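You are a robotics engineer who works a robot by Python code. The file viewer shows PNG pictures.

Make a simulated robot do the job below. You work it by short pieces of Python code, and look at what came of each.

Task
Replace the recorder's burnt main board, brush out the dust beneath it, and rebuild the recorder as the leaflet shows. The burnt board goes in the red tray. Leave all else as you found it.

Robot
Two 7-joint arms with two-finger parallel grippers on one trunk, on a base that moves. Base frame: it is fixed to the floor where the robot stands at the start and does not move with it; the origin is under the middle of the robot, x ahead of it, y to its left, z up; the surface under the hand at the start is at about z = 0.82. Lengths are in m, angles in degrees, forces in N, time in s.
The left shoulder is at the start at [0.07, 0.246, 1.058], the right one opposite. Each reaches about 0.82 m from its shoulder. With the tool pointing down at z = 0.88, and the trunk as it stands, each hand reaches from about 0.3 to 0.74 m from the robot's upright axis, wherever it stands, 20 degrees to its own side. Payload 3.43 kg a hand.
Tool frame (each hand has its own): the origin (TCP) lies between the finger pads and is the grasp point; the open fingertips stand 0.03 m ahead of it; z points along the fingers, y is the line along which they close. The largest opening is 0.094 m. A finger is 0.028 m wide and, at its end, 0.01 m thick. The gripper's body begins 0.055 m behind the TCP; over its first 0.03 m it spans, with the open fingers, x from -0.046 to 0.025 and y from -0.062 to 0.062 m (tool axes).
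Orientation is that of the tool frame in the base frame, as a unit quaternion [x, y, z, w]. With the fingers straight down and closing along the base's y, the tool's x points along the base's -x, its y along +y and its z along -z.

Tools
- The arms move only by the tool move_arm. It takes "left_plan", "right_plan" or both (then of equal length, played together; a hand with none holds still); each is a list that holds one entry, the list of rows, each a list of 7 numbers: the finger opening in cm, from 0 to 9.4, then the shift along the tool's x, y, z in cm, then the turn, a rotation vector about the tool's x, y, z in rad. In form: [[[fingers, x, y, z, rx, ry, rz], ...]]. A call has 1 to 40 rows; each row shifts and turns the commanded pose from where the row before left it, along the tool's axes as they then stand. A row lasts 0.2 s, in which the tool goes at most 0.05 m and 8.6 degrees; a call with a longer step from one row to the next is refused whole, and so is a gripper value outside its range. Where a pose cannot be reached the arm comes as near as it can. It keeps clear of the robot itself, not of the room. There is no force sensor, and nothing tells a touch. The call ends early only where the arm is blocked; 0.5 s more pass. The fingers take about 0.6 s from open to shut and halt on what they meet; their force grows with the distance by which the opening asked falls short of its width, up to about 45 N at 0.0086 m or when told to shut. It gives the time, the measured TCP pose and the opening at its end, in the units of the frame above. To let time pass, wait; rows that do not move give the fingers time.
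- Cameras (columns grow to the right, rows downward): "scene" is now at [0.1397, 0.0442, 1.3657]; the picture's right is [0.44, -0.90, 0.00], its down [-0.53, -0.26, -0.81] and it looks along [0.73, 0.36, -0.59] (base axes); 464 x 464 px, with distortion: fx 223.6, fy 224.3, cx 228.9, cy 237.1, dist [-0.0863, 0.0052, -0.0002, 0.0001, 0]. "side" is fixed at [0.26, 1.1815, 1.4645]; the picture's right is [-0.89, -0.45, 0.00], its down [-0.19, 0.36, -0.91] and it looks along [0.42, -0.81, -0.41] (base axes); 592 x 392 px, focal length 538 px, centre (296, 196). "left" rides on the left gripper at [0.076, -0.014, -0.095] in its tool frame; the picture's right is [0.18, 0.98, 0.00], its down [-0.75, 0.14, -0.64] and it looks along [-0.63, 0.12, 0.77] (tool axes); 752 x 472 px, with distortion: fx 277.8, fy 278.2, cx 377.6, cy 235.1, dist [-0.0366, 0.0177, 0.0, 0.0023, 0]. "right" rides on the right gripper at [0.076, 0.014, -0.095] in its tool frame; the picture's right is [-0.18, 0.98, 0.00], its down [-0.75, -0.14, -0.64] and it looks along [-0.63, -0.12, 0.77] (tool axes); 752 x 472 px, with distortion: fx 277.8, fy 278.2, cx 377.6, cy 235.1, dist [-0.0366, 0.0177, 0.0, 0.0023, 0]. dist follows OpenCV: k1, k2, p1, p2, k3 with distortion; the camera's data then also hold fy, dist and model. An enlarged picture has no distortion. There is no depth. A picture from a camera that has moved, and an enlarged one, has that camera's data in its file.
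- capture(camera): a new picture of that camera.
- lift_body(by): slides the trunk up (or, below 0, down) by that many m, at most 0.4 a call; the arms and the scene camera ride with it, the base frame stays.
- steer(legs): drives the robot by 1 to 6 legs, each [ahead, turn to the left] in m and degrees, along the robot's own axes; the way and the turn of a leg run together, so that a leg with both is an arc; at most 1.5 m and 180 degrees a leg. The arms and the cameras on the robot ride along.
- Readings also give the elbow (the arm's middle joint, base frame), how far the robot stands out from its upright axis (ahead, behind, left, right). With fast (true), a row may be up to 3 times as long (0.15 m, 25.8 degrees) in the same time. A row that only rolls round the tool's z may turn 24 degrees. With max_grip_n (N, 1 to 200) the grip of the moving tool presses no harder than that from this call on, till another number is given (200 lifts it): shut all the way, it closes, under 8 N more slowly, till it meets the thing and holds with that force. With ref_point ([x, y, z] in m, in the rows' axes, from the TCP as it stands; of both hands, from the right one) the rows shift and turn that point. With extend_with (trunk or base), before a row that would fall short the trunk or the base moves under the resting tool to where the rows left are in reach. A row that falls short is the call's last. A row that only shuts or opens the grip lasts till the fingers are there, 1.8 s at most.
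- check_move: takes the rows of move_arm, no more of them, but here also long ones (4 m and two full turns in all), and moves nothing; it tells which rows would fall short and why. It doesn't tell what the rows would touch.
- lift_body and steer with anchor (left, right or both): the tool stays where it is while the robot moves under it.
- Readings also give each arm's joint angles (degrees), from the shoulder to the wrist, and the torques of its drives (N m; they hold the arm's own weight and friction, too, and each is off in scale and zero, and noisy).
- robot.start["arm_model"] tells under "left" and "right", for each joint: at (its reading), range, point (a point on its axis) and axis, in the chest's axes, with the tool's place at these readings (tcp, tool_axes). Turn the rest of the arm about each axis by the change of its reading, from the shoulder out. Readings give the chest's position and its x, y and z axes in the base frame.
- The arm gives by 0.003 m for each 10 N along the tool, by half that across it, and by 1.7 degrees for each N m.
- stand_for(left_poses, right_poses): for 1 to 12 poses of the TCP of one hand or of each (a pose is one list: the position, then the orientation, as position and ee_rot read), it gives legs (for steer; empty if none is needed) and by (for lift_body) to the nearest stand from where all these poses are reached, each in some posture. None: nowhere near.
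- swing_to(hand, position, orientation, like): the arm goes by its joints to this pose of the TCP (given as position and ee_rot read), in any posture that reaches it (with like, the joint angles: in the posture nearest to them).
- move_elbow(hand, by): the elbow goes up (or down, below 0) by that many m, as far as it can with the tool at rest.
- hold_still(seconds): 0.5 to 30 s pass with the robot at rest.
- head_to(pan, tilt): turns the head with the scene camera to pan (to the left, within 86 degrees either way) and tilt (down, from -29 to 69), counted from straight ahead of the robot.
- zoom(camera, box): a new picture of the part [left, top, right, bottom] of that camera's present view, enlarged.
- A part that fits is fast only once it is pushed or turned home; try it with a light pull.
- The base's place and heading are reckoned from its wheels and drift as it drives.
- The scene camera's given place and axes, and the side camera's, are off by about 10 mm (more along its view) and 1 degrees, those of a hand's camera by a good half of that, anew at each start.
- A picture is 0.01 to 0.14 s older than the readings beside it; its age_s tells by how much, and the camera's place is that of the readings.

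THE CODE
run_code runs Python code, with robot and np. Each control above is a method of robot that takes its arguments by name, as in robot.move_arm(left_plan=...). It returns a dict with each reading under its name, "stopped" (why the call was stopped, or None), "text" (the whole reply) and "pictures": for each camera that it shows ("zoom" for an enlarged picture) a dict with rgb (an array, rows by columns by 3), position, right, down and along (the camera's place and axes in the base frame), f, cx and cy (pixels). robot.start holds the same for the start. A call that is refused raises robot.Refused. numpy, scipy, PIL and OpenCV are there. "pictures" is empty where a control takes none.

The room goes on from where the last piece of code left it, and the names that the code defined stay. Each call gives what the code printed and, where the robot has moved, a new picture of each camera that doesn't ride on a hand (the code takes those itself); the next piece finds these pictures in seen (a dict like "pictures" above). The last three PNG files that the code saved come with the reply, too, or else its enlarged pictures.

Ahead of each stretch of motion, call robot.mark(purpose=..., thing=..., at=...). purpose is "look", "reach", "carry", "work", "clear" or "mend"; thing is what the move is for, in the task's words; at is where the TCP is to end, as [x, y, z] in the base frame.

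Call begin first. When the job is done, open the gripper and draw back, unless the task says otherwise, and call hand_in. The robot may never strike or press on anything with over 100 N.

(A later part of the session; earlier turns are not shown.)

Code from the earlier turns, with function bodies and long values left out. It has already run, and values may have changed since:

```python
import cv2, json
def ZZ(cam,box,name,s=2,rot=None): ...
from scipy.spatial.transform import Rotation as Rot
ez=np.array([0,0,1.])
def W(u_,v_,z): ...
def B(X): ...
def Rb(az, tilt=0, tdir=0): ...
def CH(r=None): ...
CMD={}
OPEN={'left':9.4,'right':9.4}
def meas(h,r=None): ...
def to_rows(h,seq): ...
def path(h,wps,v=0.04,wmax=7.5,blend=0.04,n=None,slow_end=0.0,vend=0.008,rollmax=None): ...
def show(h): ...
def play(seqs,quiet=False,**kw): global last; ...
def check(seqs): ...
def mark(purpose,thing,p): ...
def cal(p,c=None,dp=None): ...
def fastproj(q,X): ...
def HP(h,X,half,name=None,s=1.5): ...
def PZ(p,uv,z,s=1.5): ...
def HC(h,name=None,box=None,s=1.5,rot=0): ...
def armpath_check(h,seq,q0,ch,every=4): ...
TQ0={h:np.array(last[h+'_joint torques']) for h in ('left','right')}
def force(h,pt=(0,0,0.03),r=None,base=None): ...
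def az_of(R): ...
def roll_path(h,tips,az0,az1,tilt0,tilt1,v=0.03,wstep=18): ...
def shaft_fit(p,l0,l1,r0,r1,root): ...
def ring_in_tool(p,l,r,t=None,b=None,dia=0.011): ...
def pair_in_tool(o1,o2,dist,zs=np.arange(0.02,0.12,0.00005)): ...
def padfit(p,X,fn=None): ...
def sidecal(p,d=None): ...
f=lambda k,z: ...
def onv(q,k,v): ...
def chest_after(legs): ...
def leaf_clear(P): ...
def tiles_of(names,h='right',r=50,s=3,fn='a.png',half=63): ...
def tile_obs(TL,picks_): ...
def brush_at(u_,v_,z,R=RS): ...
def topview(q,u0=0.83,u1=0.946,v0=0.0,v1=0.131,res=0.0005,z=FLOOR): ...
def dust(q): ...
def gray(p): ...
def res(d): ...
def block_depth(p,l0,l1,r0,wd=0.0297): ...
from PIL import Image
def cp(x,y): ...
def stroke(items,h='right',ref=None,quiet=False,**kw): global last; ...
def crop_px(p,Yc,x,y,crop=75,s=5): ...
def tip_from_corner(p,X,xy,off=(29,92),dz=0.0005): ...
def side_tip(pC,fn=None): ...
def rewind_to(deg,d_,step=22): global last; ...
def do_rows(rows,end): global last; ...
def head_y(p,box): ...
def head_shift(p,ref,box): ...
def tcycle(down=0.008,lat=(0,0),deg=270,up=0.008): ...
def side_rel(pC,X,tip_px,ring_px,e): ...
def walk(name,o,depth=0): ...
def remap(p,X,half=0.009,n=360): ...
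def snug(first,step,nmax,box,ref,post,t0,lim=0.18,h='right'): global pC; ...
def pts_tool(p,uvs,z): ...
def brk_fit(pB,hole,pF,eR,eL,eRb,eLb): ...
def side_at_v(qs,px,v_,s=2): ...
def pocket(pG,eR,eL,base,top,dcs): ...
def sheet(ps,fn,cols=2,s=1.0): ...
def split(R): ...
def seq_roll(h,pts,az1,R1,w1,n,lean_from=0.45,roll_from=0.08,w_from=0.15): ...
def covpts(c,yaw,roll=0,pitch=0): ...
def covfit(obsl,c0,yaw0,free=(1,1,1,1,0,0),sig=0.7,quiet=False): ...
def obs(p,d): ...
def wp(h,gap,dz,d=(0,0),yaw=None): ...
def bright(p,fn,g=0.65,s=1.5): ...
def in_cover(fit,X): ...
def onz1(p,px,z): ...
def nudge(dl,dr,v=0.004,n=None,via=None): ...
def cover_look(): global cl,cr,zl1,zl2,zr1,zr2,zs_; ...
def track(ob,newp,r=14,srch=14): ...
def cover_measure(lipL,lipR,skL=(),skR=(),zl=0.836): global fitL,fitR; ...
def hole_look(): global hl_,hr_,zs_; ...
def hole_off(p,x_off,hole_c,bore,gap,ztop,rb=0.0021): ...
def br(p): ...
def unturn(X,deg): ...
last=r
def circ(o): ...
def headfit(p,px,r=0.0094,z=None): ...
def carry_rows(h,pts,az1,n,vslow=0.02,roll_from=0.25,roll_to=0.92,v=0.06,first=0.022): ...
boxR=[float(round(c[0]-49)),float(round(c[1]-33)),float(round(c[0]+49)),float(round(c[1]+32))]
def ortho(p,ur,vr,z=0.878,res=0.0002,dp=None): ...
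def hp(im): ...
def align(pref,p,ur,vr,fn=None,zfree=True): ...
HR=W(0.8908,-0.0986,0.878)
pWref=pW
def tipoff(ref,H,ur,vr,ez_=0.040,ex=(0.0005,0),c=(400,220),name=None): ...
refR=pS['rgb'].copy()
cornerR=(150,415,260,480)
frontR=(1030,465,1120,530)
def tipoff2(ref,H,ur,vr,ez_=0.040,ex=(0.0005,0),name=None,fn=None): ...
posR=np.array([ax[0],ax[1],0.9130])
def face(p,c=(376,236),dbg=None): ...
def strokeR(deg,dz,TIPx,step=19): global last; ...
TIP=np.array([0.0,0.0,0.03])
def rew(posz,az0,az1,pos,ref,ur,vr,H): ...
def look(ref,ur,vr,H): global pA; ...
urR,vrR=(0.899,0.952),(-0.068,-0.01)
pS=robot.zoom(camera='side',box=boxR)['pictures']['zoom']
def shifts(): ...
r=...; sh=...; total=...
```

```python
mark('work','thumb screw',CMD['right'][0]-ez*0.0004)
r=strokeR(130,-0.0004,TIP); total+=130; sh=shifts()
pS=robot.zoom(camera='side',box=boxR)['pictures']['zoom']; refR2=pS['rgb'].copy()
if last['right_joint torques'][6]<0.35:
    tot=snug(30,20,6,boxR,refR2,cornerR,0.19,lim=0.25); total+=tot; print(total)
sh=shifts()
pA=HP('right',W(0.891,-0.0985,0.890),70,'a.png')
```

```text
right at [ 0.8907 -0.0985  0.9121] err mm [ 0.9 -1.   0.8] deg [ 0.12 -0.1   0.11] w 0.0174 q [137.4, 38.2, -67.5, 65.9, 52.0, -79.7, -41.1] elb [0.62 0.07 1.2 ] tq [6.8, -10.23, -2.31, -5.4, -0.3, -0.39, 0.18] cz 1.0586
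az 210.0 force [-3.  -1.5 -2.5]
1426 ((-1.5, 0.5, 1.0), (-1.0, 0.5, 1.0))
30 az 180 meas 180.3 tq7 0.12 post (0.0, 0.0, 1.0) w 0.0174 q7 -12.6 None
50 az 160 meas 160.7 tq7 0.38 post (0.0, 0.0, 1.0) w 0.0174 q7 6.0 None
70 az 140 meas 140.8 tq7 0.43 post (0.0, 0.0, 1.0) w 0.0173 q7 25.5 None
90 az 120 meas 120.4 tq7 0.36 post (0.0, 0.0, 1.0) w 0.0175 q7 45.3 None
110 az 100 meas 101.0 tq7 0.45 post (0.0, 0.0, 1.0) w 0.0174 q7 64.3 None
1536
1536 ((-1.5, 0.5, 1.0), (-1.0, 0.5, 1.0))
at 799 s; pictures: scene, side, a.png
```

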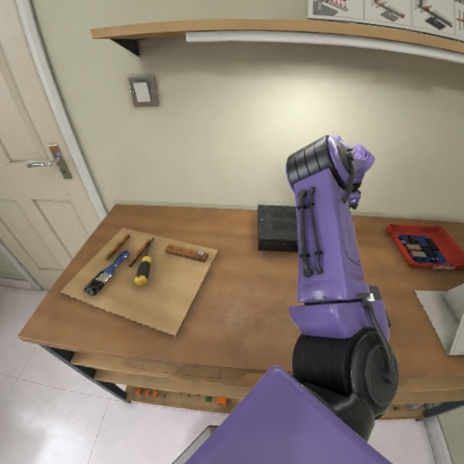

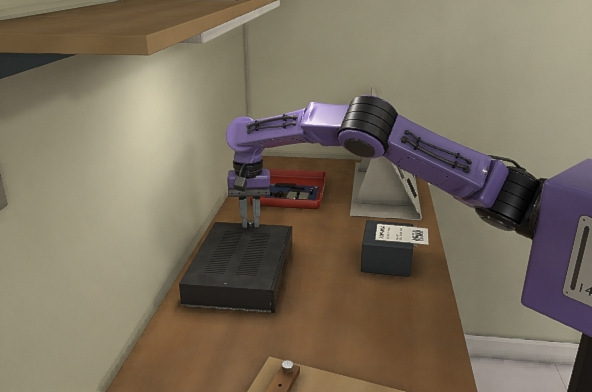

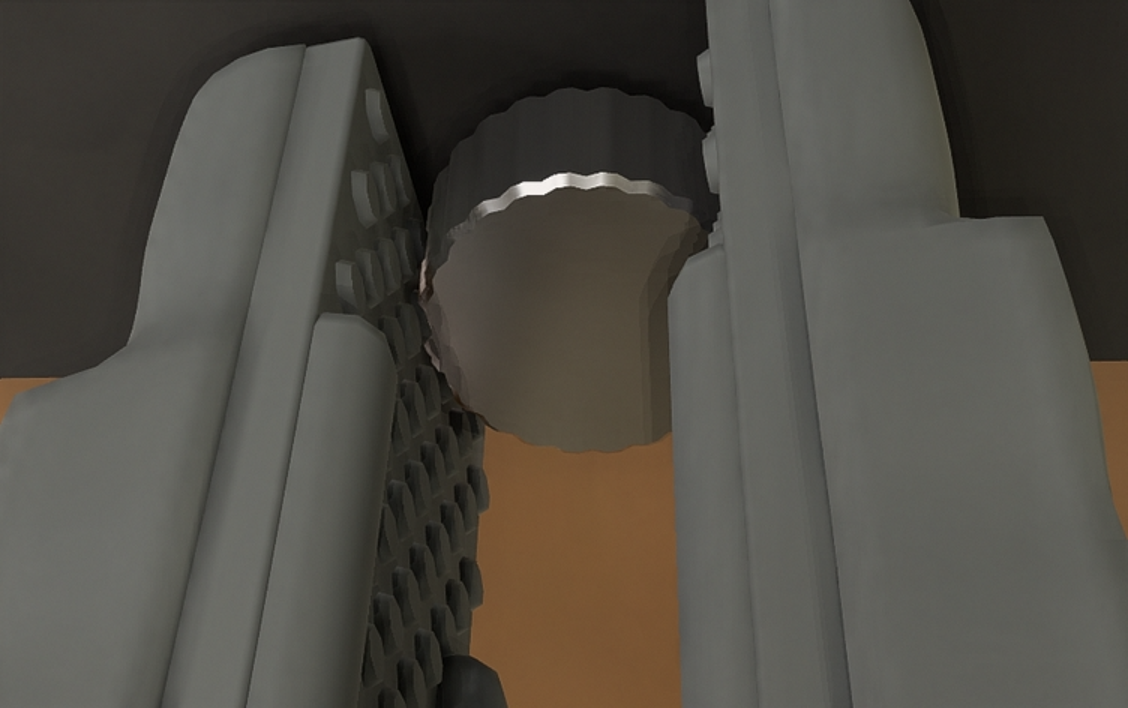

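```python
t,R=HC('right')['tcp']; pK0=HP('right',t+R@np.array([0,0,0.024]),63)
pc,Rc=CMD['right']
r=robot.move_arm(right_plan=[[[0.0,0,0,0,0,0,float(np.radians(3.5))]]*2],ref_point=[0,0,0.03]); last=r
Rn=Rc@Rot.from_euler('z',7,degrees=True).as_matrix(); CMD['right']=(pc+Rc@TIP-Rn@TIP,Rn); total+=7; show('right')
t,R=HC('right')['tcp']; pK1=HP('right',t+R@np.array([0,0,0.024]),63)
def toolortho(p,z,half=0.012,n=480):
    xs=np.linspace(half,-half,n); ys=np.linspace(-half,half,n); Y,X=np.meshgrid(ys,xs); t,R=p['tcp']
    P=np.c_[X.ravel(),Y.ravel(),np.full(X.size,z)]@R.T+t; uv=fastproj(cal(p),P).astype(np.float32)
    return cv2.remap(p['rgb'],uv[:,0].reshape(n,n),uv[:,1].reshape(n,n),cv2.INTER_CUBIC)
a_,b_=toolortho(pK0,0.021),toolortho(pK1,0.021)
im=np.vstack([a_[:200],b_[:200],a_[330:],b_[330:]]); im=np.clip((im/255.)**0.7*290,0,255).astype(np.uint8)
Image.fromarray(cv2.resize(im,None,fx=1.6,fy=1.6,interpolation=cv2.INTER_CUBIC)).save('a.png')
sh=shifts()
```

```text
right at [ 0.8909 -0.0966  0.9102] err mm [ 1.   1.  -1.1] deg [0.21 0.3  0.62] w 0.0176 q [128.0, 35.7, -72.8, 65.5, 67.6, -85.2, 71.9] elb [0.63 0.09 1.19] tq [9.53, -10.02, -3.69, -6.88, 0.42, 0.66, 0.41] cz 1.0589
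1543 ((-1.5, 0.5, 1.0), (-1.0, 0.5, 1.0))
at 800 s; pictures: scene, side, a.png
```

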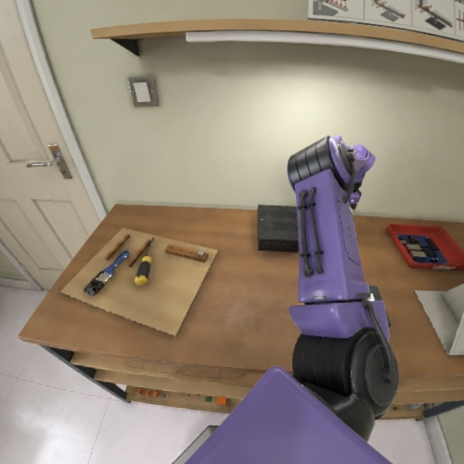

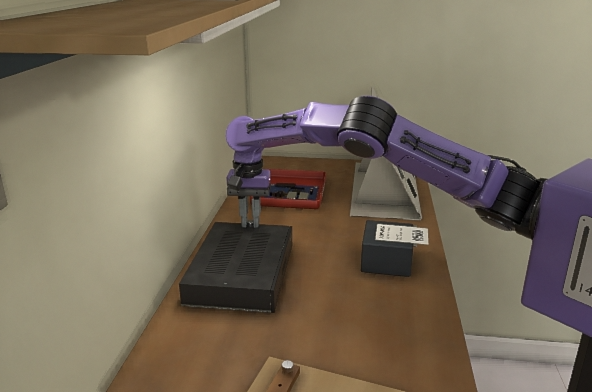

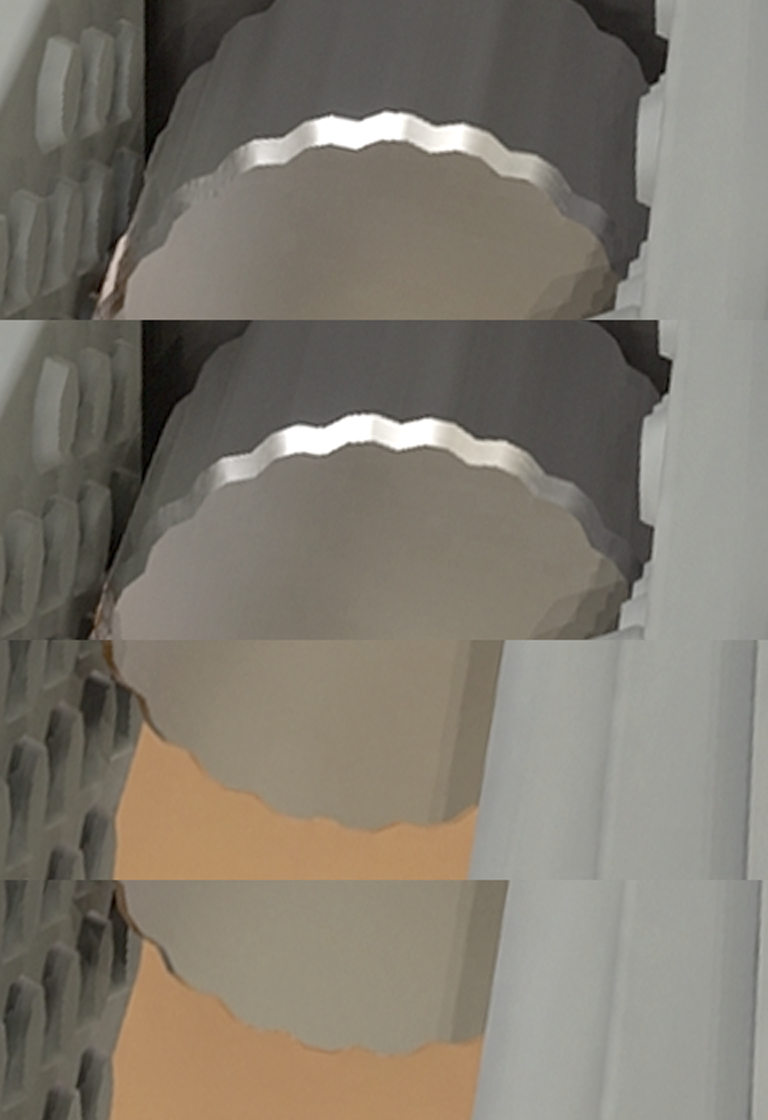

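```python
pc,Rc=CMD['right']
r=robot.move_arm(right_plan=[[[0.0,0,0,0,0,0,0.0]]+[[0.0,0,0,0,0,0,float(np.radians(7))]]*3],ref_point=[0,0,0.03],max_grip_n=200); last=r
Rn=Rc@Rot.from_euler('z',21,degrees=True).as_matrix(); CMD['right']=(pc+Rc@TIP-Rn@TIP,Rn); total+=21; show('right')
t,R=HC('right')['tcp']; pK2=HP('right',t+R@np.array([0,0,0.024]),63)
a_,b_=toolortho(pK1,0.021),toolortho(pK2,0.021)
im=np.vstack([a_[:200],b_[:200]]); im=np.clip((im/255.)**0.7*290,0,255).astype(np.uint8)
Image.fromarray(cv2.resize(im,None,fx=1.6,fy=1.6,interpolation=cv2.INTER_CUBIC)).save('a.png')
sh=shifts(); pS=ZZ('side',boxR,'b.png')
```

```text
right at [ 0.8912 -0.097   0.9112] err mm [ 1.3  0.6 -0.1] deg [-0.15  0.05  0.7 ] w 0.0173 q [126.0, 34.9, -74.2, 65.8, 71.1, -86.2, 92.0] elb [0.63 0.1  1.18] tq [8.52, -9.01, -3.93, -5.56, 0.0, 0.4, 0.44] cz 1.0569
1564 ((-1.5, 0.5, 0.99), (-1.0, 0.5, 1.0))
at 801 s; pictures: scene, side, a.png, b.png
```

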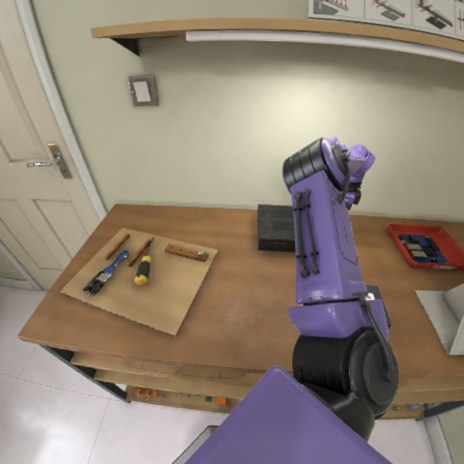

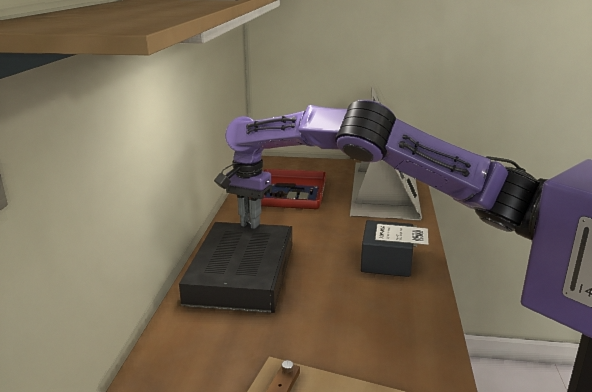

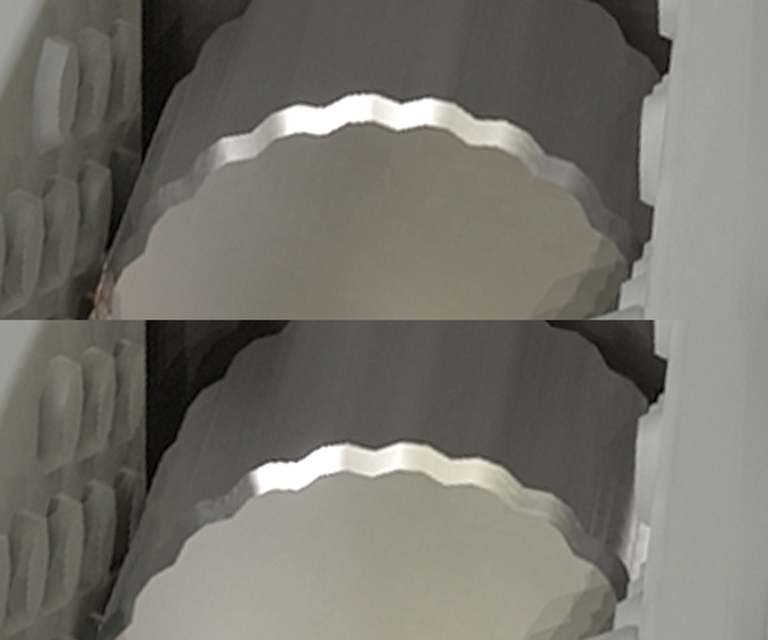

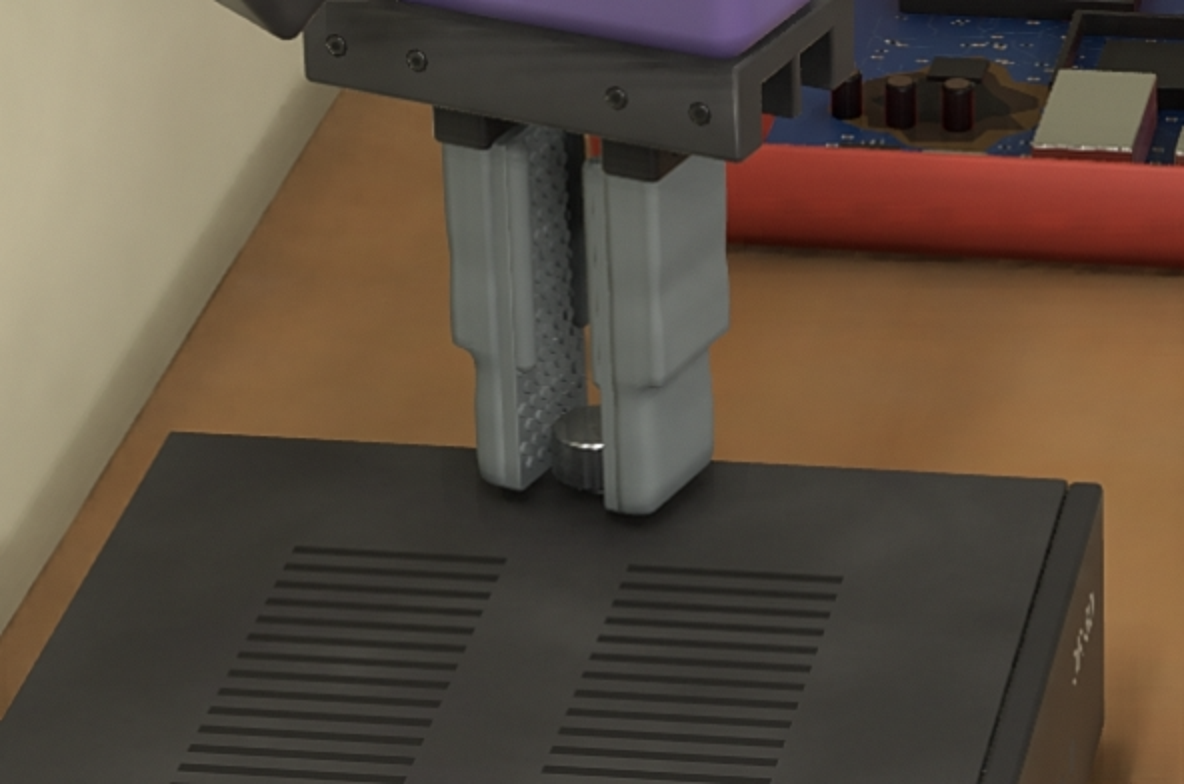

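```python
pc,Rc=CMD['right']; g1=W(0.7392,0.3416,0.8778)
mark('clear','thumb screw',pc+ez*0.004)
r=play({'right':[(pc,Rc,3.0),(pc+ez*0.001,Rc,3.0)]},quiet=True)
mark('reach','thumb screw',g1)
def glide(h,pts,az1,v=0.05,roll_from=0.15,roll_to=0.8,slow_end=0.015,w=None):
    p,R=CMD[h]; az0=az_of(R); ps=path(h,[(x,R,None) for x in pts],v=v,blend=0.04,slow_end=slow_end); N=len(ps); out=[]
    for k,(pp,_,_) in enumerate(ps):
        x=np.clip(((k+1)/N-roll_from)/(roll_to-roll_from),0,1); e=0.2
        y=float(np.where(x<e,x*x/(2*e),np.where(x>1-e,1-e-(1-x)**2/(2*e),x-e/2))/(1-e))
        out.append((pp,Rb(az0+(az1-az0)*y),OPEN[h] if w is None else OPEN[h]+(w-OPEN[h])*y))
    return out
sq=glide('right',[pc+ez*0.045,g1+ez*0.07,g1],184)
print(len(sq),[B(s[0]).round(3).tolist() for s in sq]); tx=check({'right':sq}); print(tx)
if 'every row' in tx:
    r=play({'right':sq},fast=True)
    t,R=HC('right')['tcp']; pA=HP('right',t+R@np.array([0,0,0.021]),70,'a.png'); e=face(pA,dbg='c.png')
```

```text
17 [[0.89, -0.098, 0.92], [0.89, -0.097, 0.939], [0.885, -0.083, 0.955], [0.871, -0.044, 0.955], [0.855, 0.003, 0.954], [0.839, 0.049, 0.953], [0.824, 0.096, 0.953], [0.808, 0.142, 0.952], [0.792, 0.189, 0.951], [0.776, 0.235, 0.95], [0.76, 0.282, 0.949], [0.745, 0.323, 0.946], [0.74, 0.34, 0.927], [0.739, 0.342, 0.905], [0.739, 0.342, 0.892], [0.739, 0.342, 0.884], [0.739, 0.342, 0.878]]
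every row is in reach
right at [0.738  0.3398 0.8757] err mm [-1.2 -1.8 -2.1] deg [-0.26 -0.19  0.05] w 0.0306 q [139.3, -10.8, -26.5, 99.1, 48.2, -59.4, 24.3] elb [0.47 0.27 1.25] tq [13.89, -0.29, -2.39, -5.56, -0.23, 0.21, 0.07] cz 1.0583
head in tool mm [ 0.02  0.78 18.85] inliers 48
at 806 s; pictures: scene, side, a.png, c.png
```

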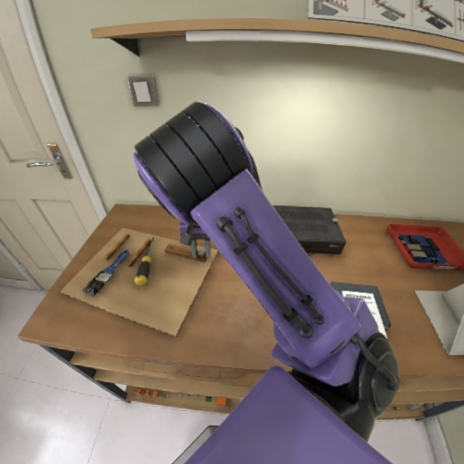

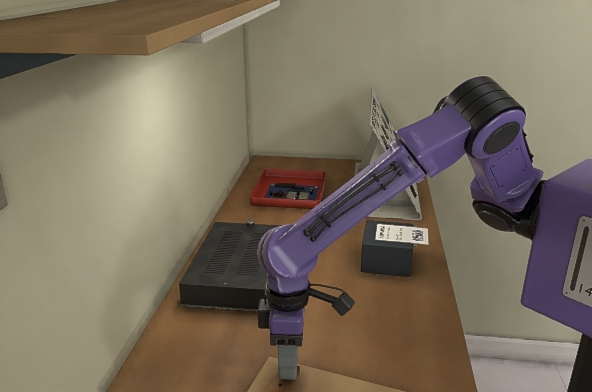

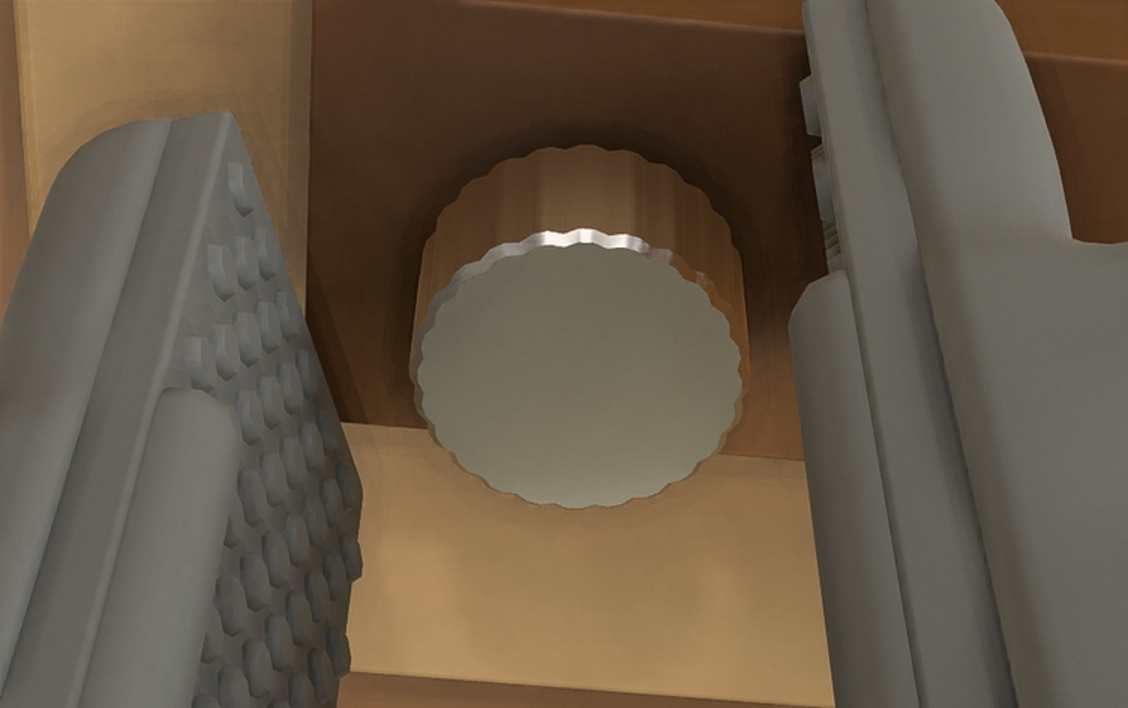

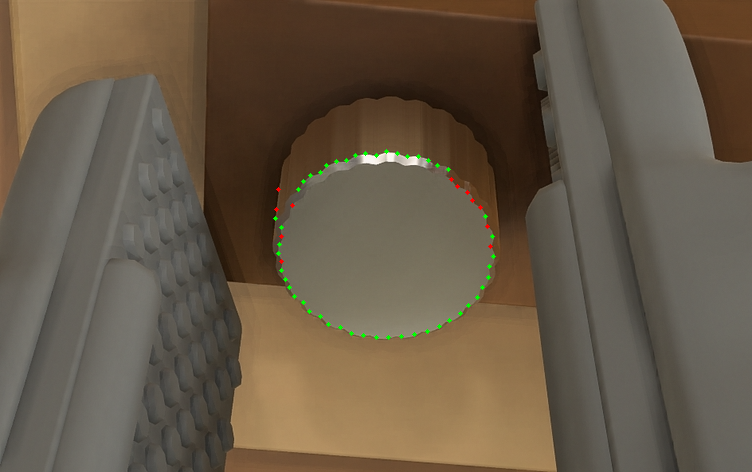

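```python
px=[(419,376),(742,378),(581,243),(581,507),(465,281),(697,281),(467,468),(696,468)]
e=headfit(pA,px,r=0.00895)
pc,Rc=CMD['right']; g=pc+Rc@np.array([np.clip(e[0],-0.002,0.002)*0.8,e[1]*0.8,0])
mark('reach','thumb screw',g)
r=play({'right':[(g,Rc,2.6),(g,Rc,2.2),(g,Rc,0.0)]},max_grip_n=35)
t,R=HC('right')['tcp']; pA=HP('right',t+R@np.array([0,0,0.021]),70,'a.png')
hovL=W(0.8897,0.1515,0.943)
pm=meas('right')[0]; g1=(g+np.r_[(pm[:2]+t[:2])/2,g[2]])/2
sq=carry_rows('right',[g1+ez*0.025,g1+ez*0.08,W(0.875,0.17,0.958),hovL],350,None,v=0.035,roll_from=0.25,roll_to=1.0)
print(len(sq)); q=armpath_check('right',sq,last['right_joint angles'],CH(last),every=2); print(check({'right':sq})); print(np.abs(np.degrees(np.array(to_rows('right',sq))[:,6])).max())
```

```text
head in tool mm [-1.29  0.63 20.17] res 0.08
right at [0.7388 0.3401 0.876 ] err mm [-1.4 -2.1 -1.8] deg [-0.37 -0.18  0.66] w 0.0176 q [139.2, -10.6, -26.5, 98.8, 48.1, -59.5, 23.9] elb [0.47 0.27 1.26] tq [14.17, -0.24, -2.61, -5.49, -0.22, 0.15, 0.16] cz 1.0583
15
0 [0.74  0.342 0.884] [140. -11. -27.  98.  48. -61.  25.] 0.0001 [0.47 0.26 1.26]
2 [0.74  0.342 0.9  ] [142. -11. -27.  98.  48. -63.  26.] 0.0001 [0.47 0.26 1.27]
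4 [0.74  0.341 0.934] [146. -11. -27.  97.  47. -68.  24.] 0.0 [0.46 0.25 1.28]
6 [0.772 0.301 0.958] [149.  -1. -27.  94.  36. -70.  -8.] 0.0001 [0.48 0.21 1.29]
8 [0.814 0.247 0.958] [151.  12. -27.  90.  23. -70. -43.] 0.0001 [0.53 0.15 1.29]
10 [0.855 0.196 0.958] [153.  25. -25.  83.  11. -74. -77.] 0.0001 [0.56 0.1  1.28]
12 [0.881 0.162 0.952] [ 155.   37.  -21.   77.   -1.  -78. -109.] 0.0 [0.58 0.05 1.25]
14 [0.89  0.152 0.943] [ 155.   41.  -18.   75.   -6.  -80. -124.] 0.0 [0.59 0.04 1.24]
every row is in reach
18.444444444444485
at 807 s; pictures: scene, side, a.png
```

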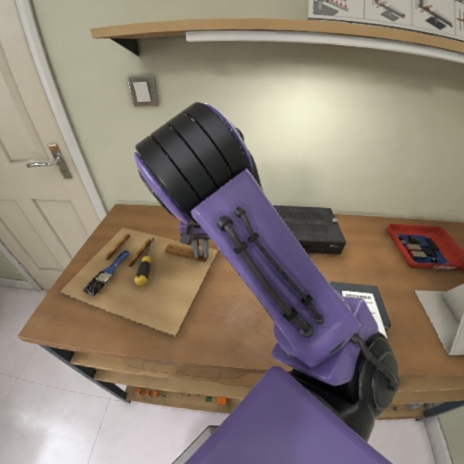

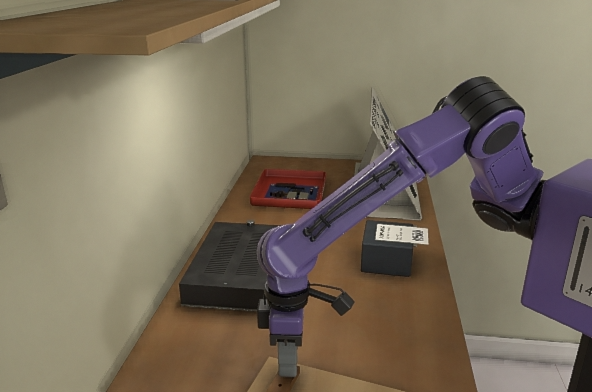

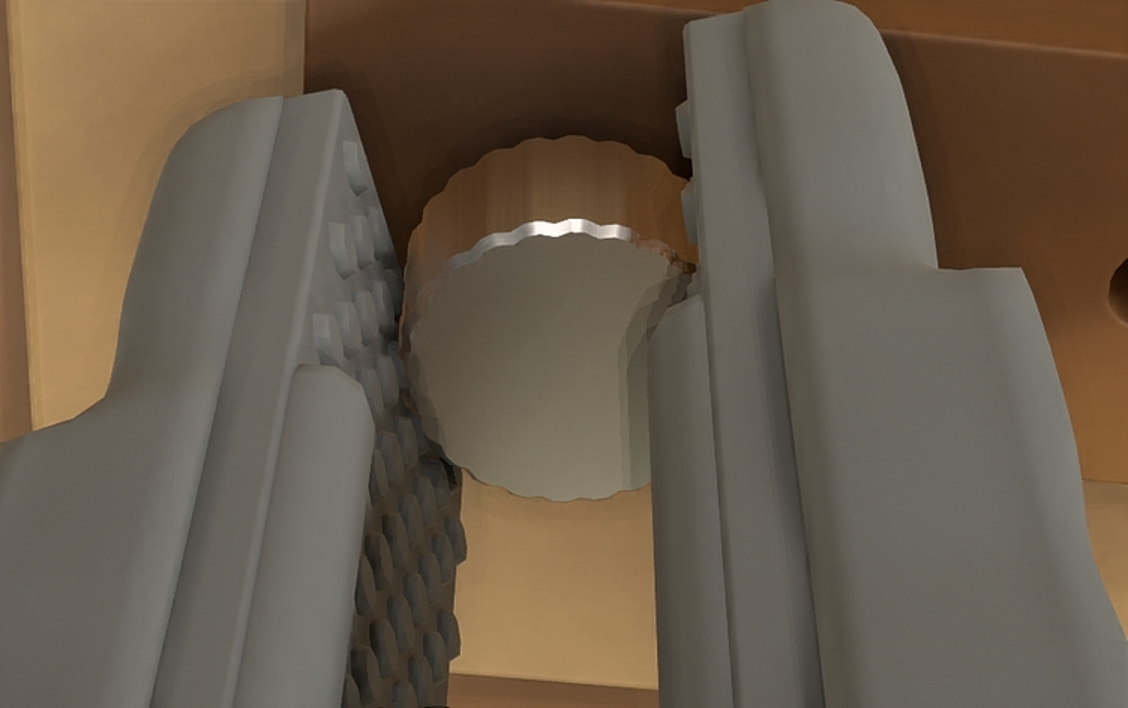

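```python
sq=carry_rows('right',[g1+ez*0.025,g1+ez*0.08,W(0.875,0.17,0.958),hovL],370,17,v=0.03,roll_from=0.22,roll_to=1.0)
tx=check({'right':sq}); print(tx,np.abs(np.degrees(np.array(to_rows('right',sq))[:,6])).max())
if 'every row' in tx:
    mark('carry','thumb screw',W(0.8897,0.1515,0.914))
    r=play({'right':sq},fast=True)
    print([l for l in r['text'].split('\n') if 'allow' in l])
    pA=HP('right',W(0.8897,0.1515,0.893),70,'a.png')
    c=fastproj(qs0:=sidecal(robot.capture(camera='side')['pictures']['side']),W(0.8897,0.1515,0.890))[0]
    boxL=[float(round(c[0]-49)),float(round(c[1]-33)),float(round(c[0]+49)),float(round(c[1]+32))]
    pS=ZZ('side',boxL,'b.png'); pWrefL=HP('right',W(0.925,0.10,0.878),190,'c.png')
```

```text
every row is in reach 17.533936651583726
right at [0.8905 0.1515 0.9412] err mm [ 0.8 -0.  -1.8] deg [-0.09  0.24  0.33] w 0.0176 q [156.4, 45.3, -14.3, 74.6, -11.3, -82.0, -140.3] elb [0.59 0.02 1.23] tq [11.33, -11.06, 5.93, -6.11, -0.22, 0.07, 0.06] cz 1.0588
["right joints allow a turn about the tool's z of: [350.0, -50.0]"]
at 811 s; pictures: scene, side, a.png, b.png, c.png
```

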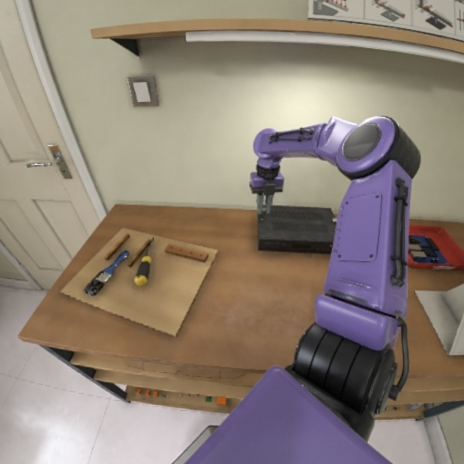

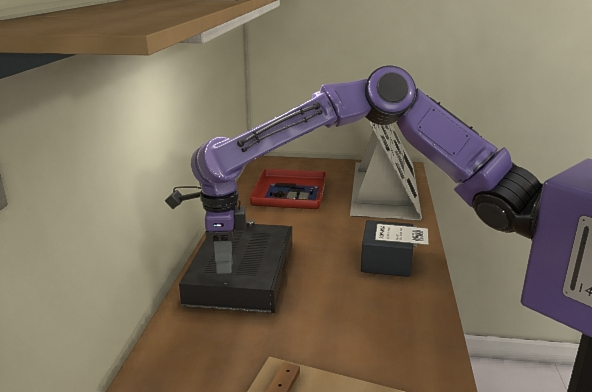

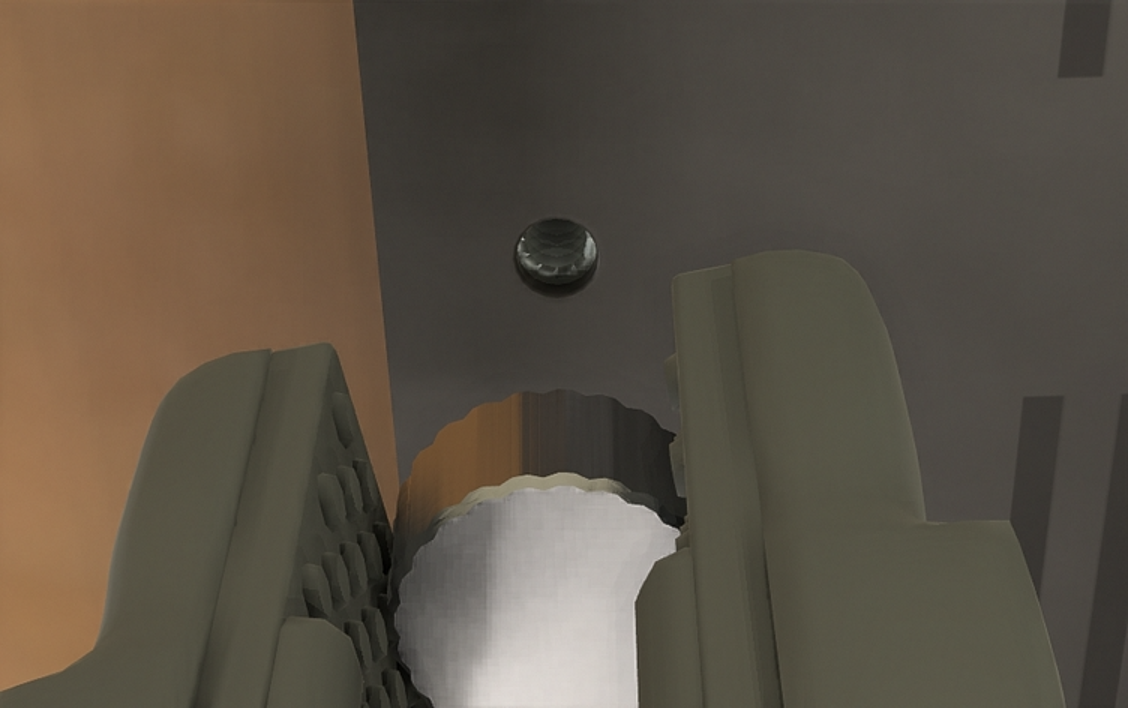

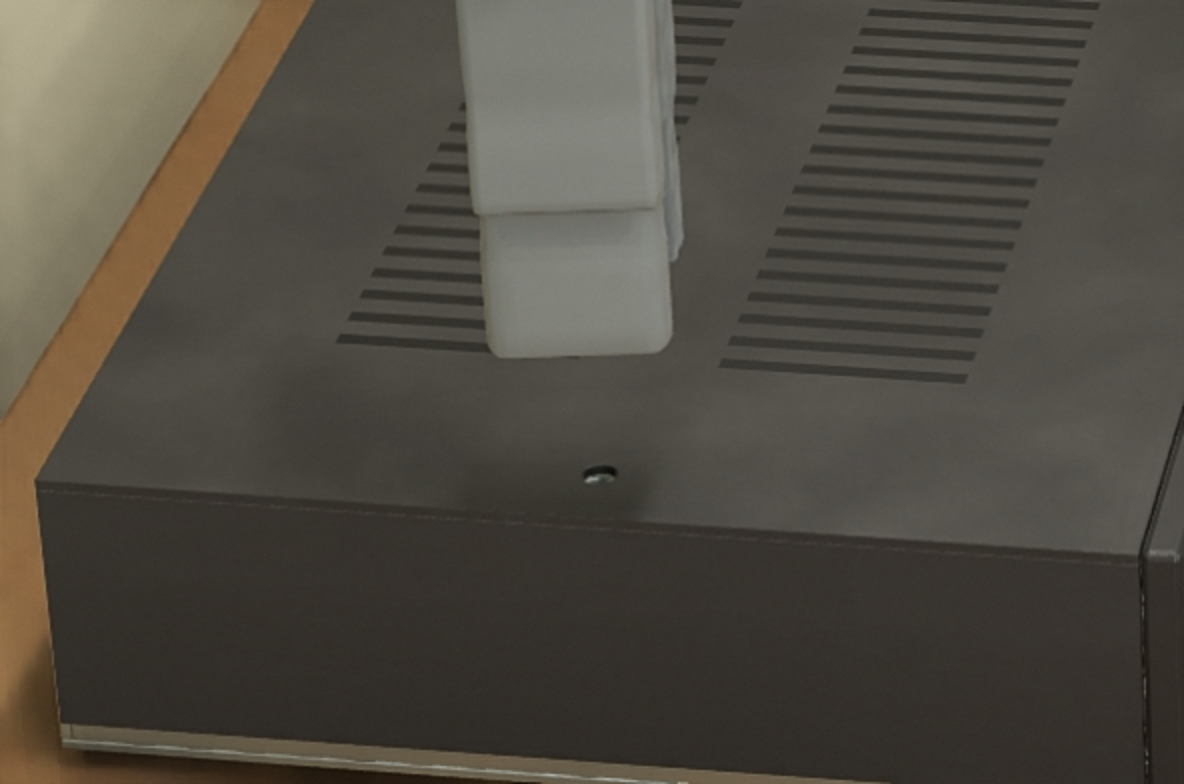

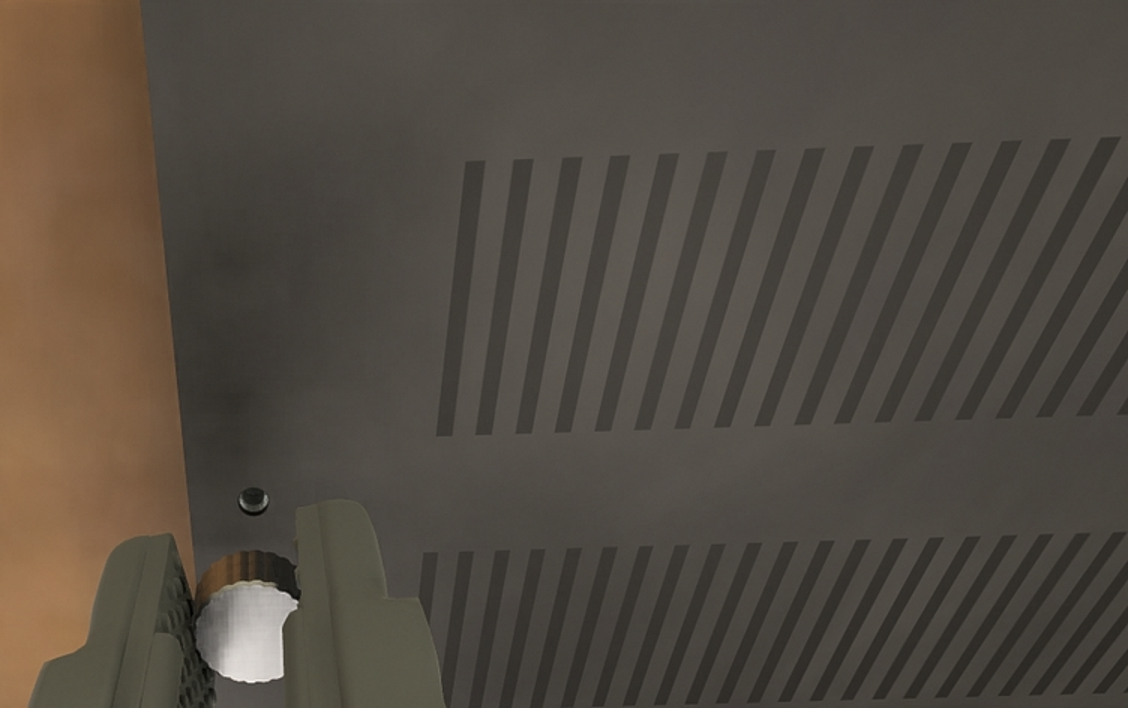

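```python
cL=circ(PZ(pA,[(513,256),(599,256),(556,217),(556,297),(526,284),(587,284),(527,228),(586,228)],0.878)); print(cL,PZ(pWrefL,[(254,502)],0.878))
print(PZ(pWrefL,[(436,436),(466,161),(424,552)],0.878))
t,R=pA['tcp']; print(B(t))
pB_=HP('right',t+R@np.array([0,0,0.021]),70,'a.png'); e=face(pB_,dbg='c.png')
print('side',side_at_v(sidecal(pS),(600,475),0.151),side_at_v(sidecal(pS),(575,355),0.151))
```

```text
(array([0.8894, 0.1522, 0.003 ]), np.float64(4.563320019652971e-05)) [0.8893 0.1521 0.878 ]
[[0.9016 0.1184 0.878 ]
 [0.9438 0.1188 0.878 ]
 [0.8776 0.1181 0.878 ]]
[0.8892 0.1522 0.9418]
head in tool mm [-1.48 -0.14 21.38] inliers 35
side [0.8897 0.151  0.8761] [0.8926 0.151  0.8989]
at 811 s; pictures: a.png, c.png
```

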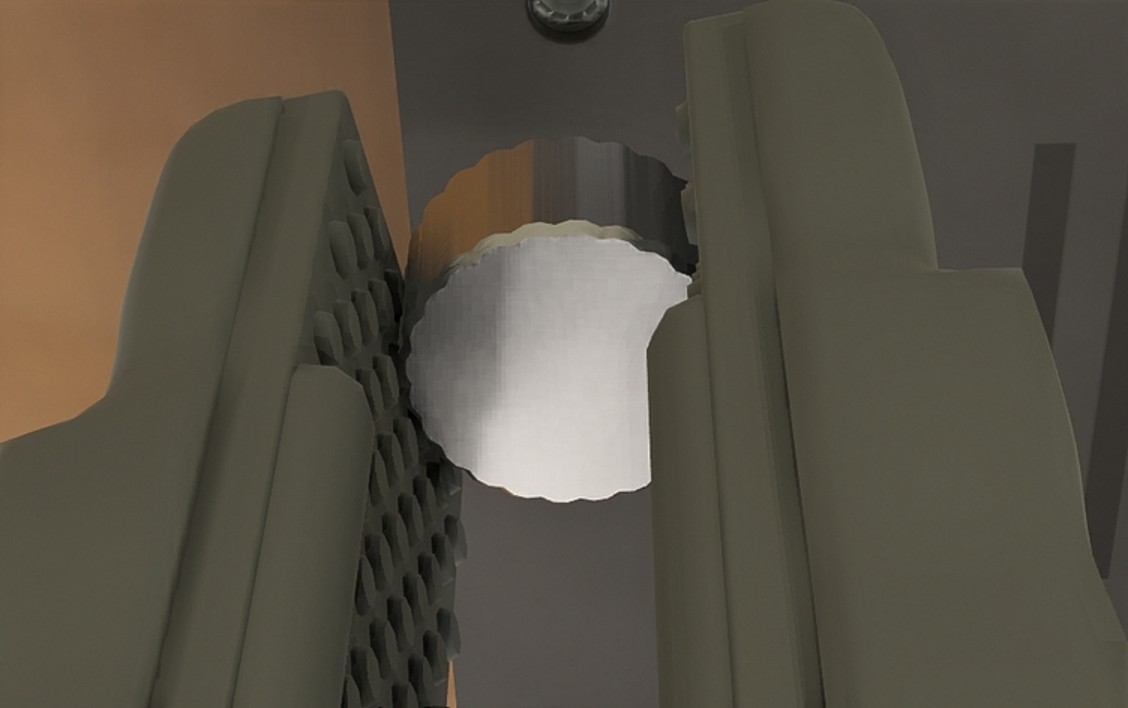

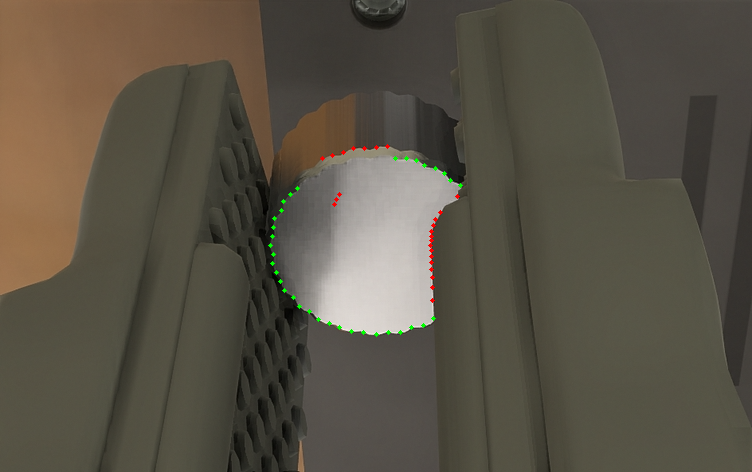

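```python
HL=W(0.8894,0.1522,0.878); exL=(-0.001,0.0001); urL,vrL=(0.897,0.951),(0.06,0.125)
t,R=pA['tcp']; pc,Rc=CMD['right']
d=HL-(t+R@np.array([exL[0],exL[1],0.039])); d[2]=0; print(B(d)*1000)
tgt=pc+d; tgt[2]=0.9200
sq=path('right',[(tgt+ez*0.008,Rc,None),(tgt,Rc,None)],v=0.007,blend=0.006); print(len(sq))
r=play({'right':sq}); TQ0['right']=np.array(last['right_joint torques'])
o=tipoff2(pWrefL,HL,urL,vrL,ez_=0.039,ex=exL,fn='c.png'); pS=ZZ('side',boxL,'b.png')
```

```text
[1.3043 0.3547 0.    ]
4
right at [0.8918 0.1528 0.9192] err mm [ 0.8  0.9 -0.8] deg [-0.09  0.24  0.19] w 0.0176 q [153.9, 46.4, -13.7, 75.0, -12.9, -78.7, -141.1] elb [0.6  0.03 1.22] tq [10.79, -11.53, 5.76, -6.23, -0.28, 0.29, 0.1] cz 1.0588
hand corr mm [-1.59  0.59  0.14] rel res 0.08
tip-hole mm [0.11 0.54 1.74]
at 812 s; pictures: scene, side, c.png, b.png
```

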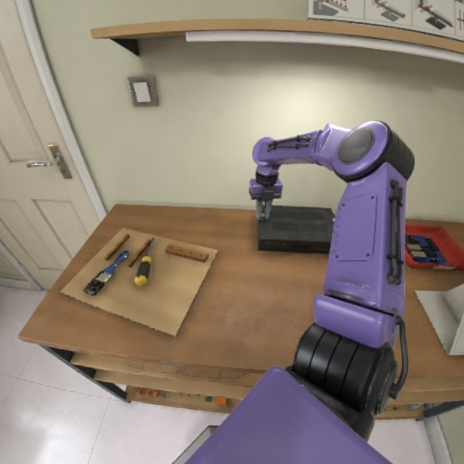

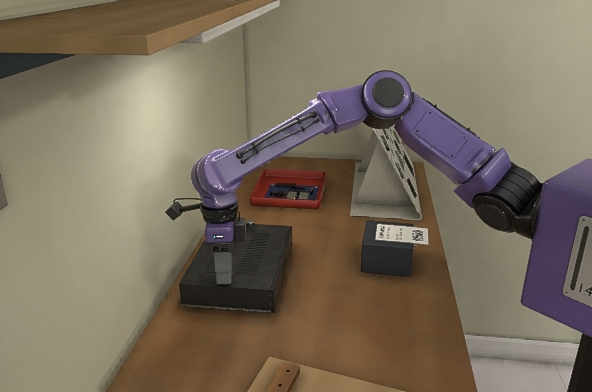

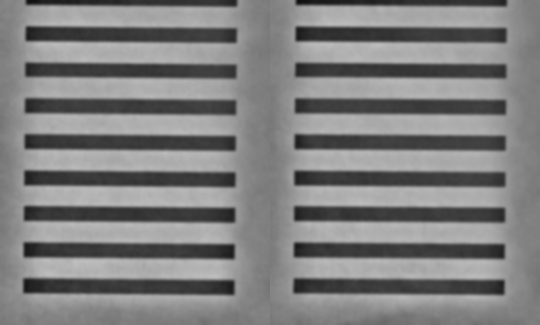

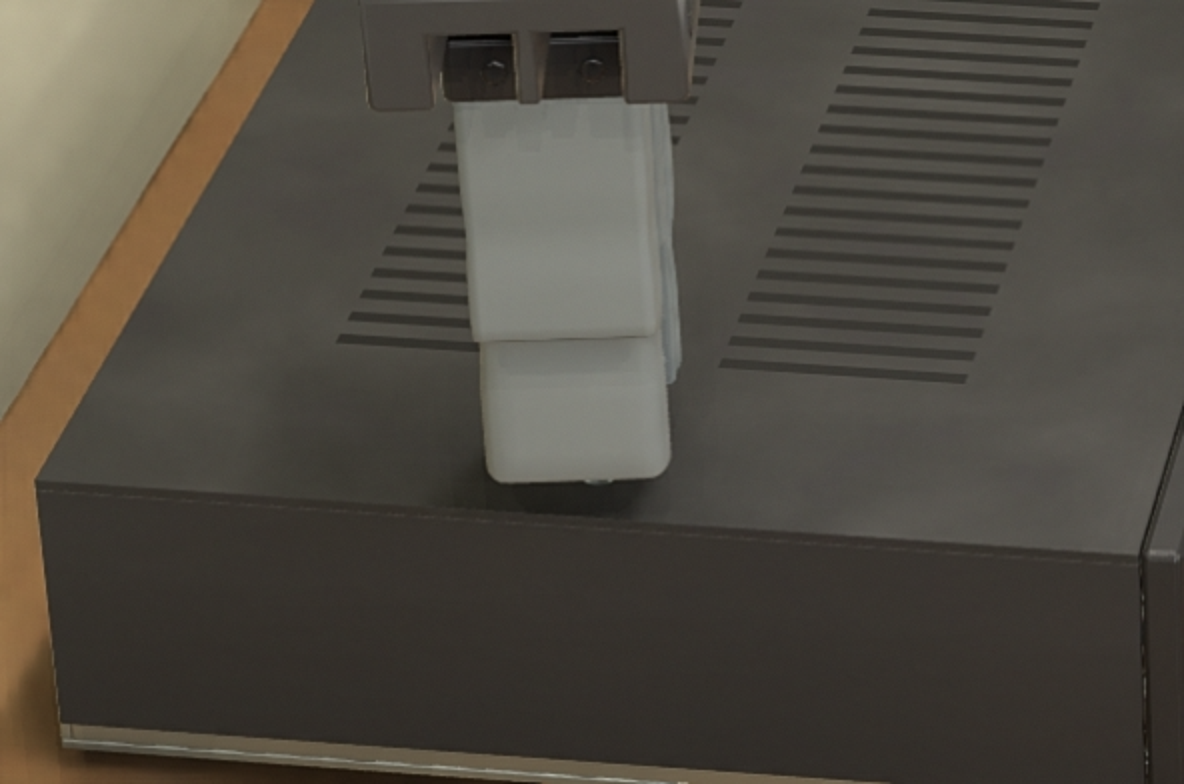

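```python
refL=pS['rgb'].copy(); cornerL=(30,440,130,540); frontL=(1060,500,1150,600)
pc,Rc=CMD['right']; a=pc+W(-0.0001,-0.0005,-0.0022)
r=play({'right':[(a,Rc,0.0),(a-ez*0.0021,Rc,0.0),(a-ez*0.0042,Rc,0.0)]})
print(force('right',(0,0,0.035)))
o=tipoff2(pWrefL,HL,urL,vrL,ez_=0.039,ex=exL)
t,R=HC('right')['tcp']; pA=HP('right',t+R@np.array([0,0,0.021]),70,'a.png'); e=face(pA)
pS=ZZ('side',boxL,'b.png'); print(head_shift(pS,refL,cornerL),head_shift(pS,refL,frontL))
```

```text
right at [0.8911 0.1517 0.9132] err mm [ 0.2  0.3 -0.4] deg [-0.09  0.24  0.19] w 0.0175 q [153.7, 46.7, -13.8, 75.3, -13.4, -77.9, -141.4] elb [0.6  0.02 1.22] tq [9.32, -10.37, 4.83, -5.47, -0.17, -0.04, 0.14] cz 1.0588
[-1.8 -0.6 -2.3]
hand corr mm [-0.04 -0.65  1.56] rel res 0.09
tip-hole mm [-0.34 -0.3  -3.01]
head in tool mm [-1.54 -0.33 22.16] inliers 38
(2.0, 0.5, 1.0) (2.5, -0.5, 0.98)
at 813 s; pictures: scene, side, a.png, b.png
```

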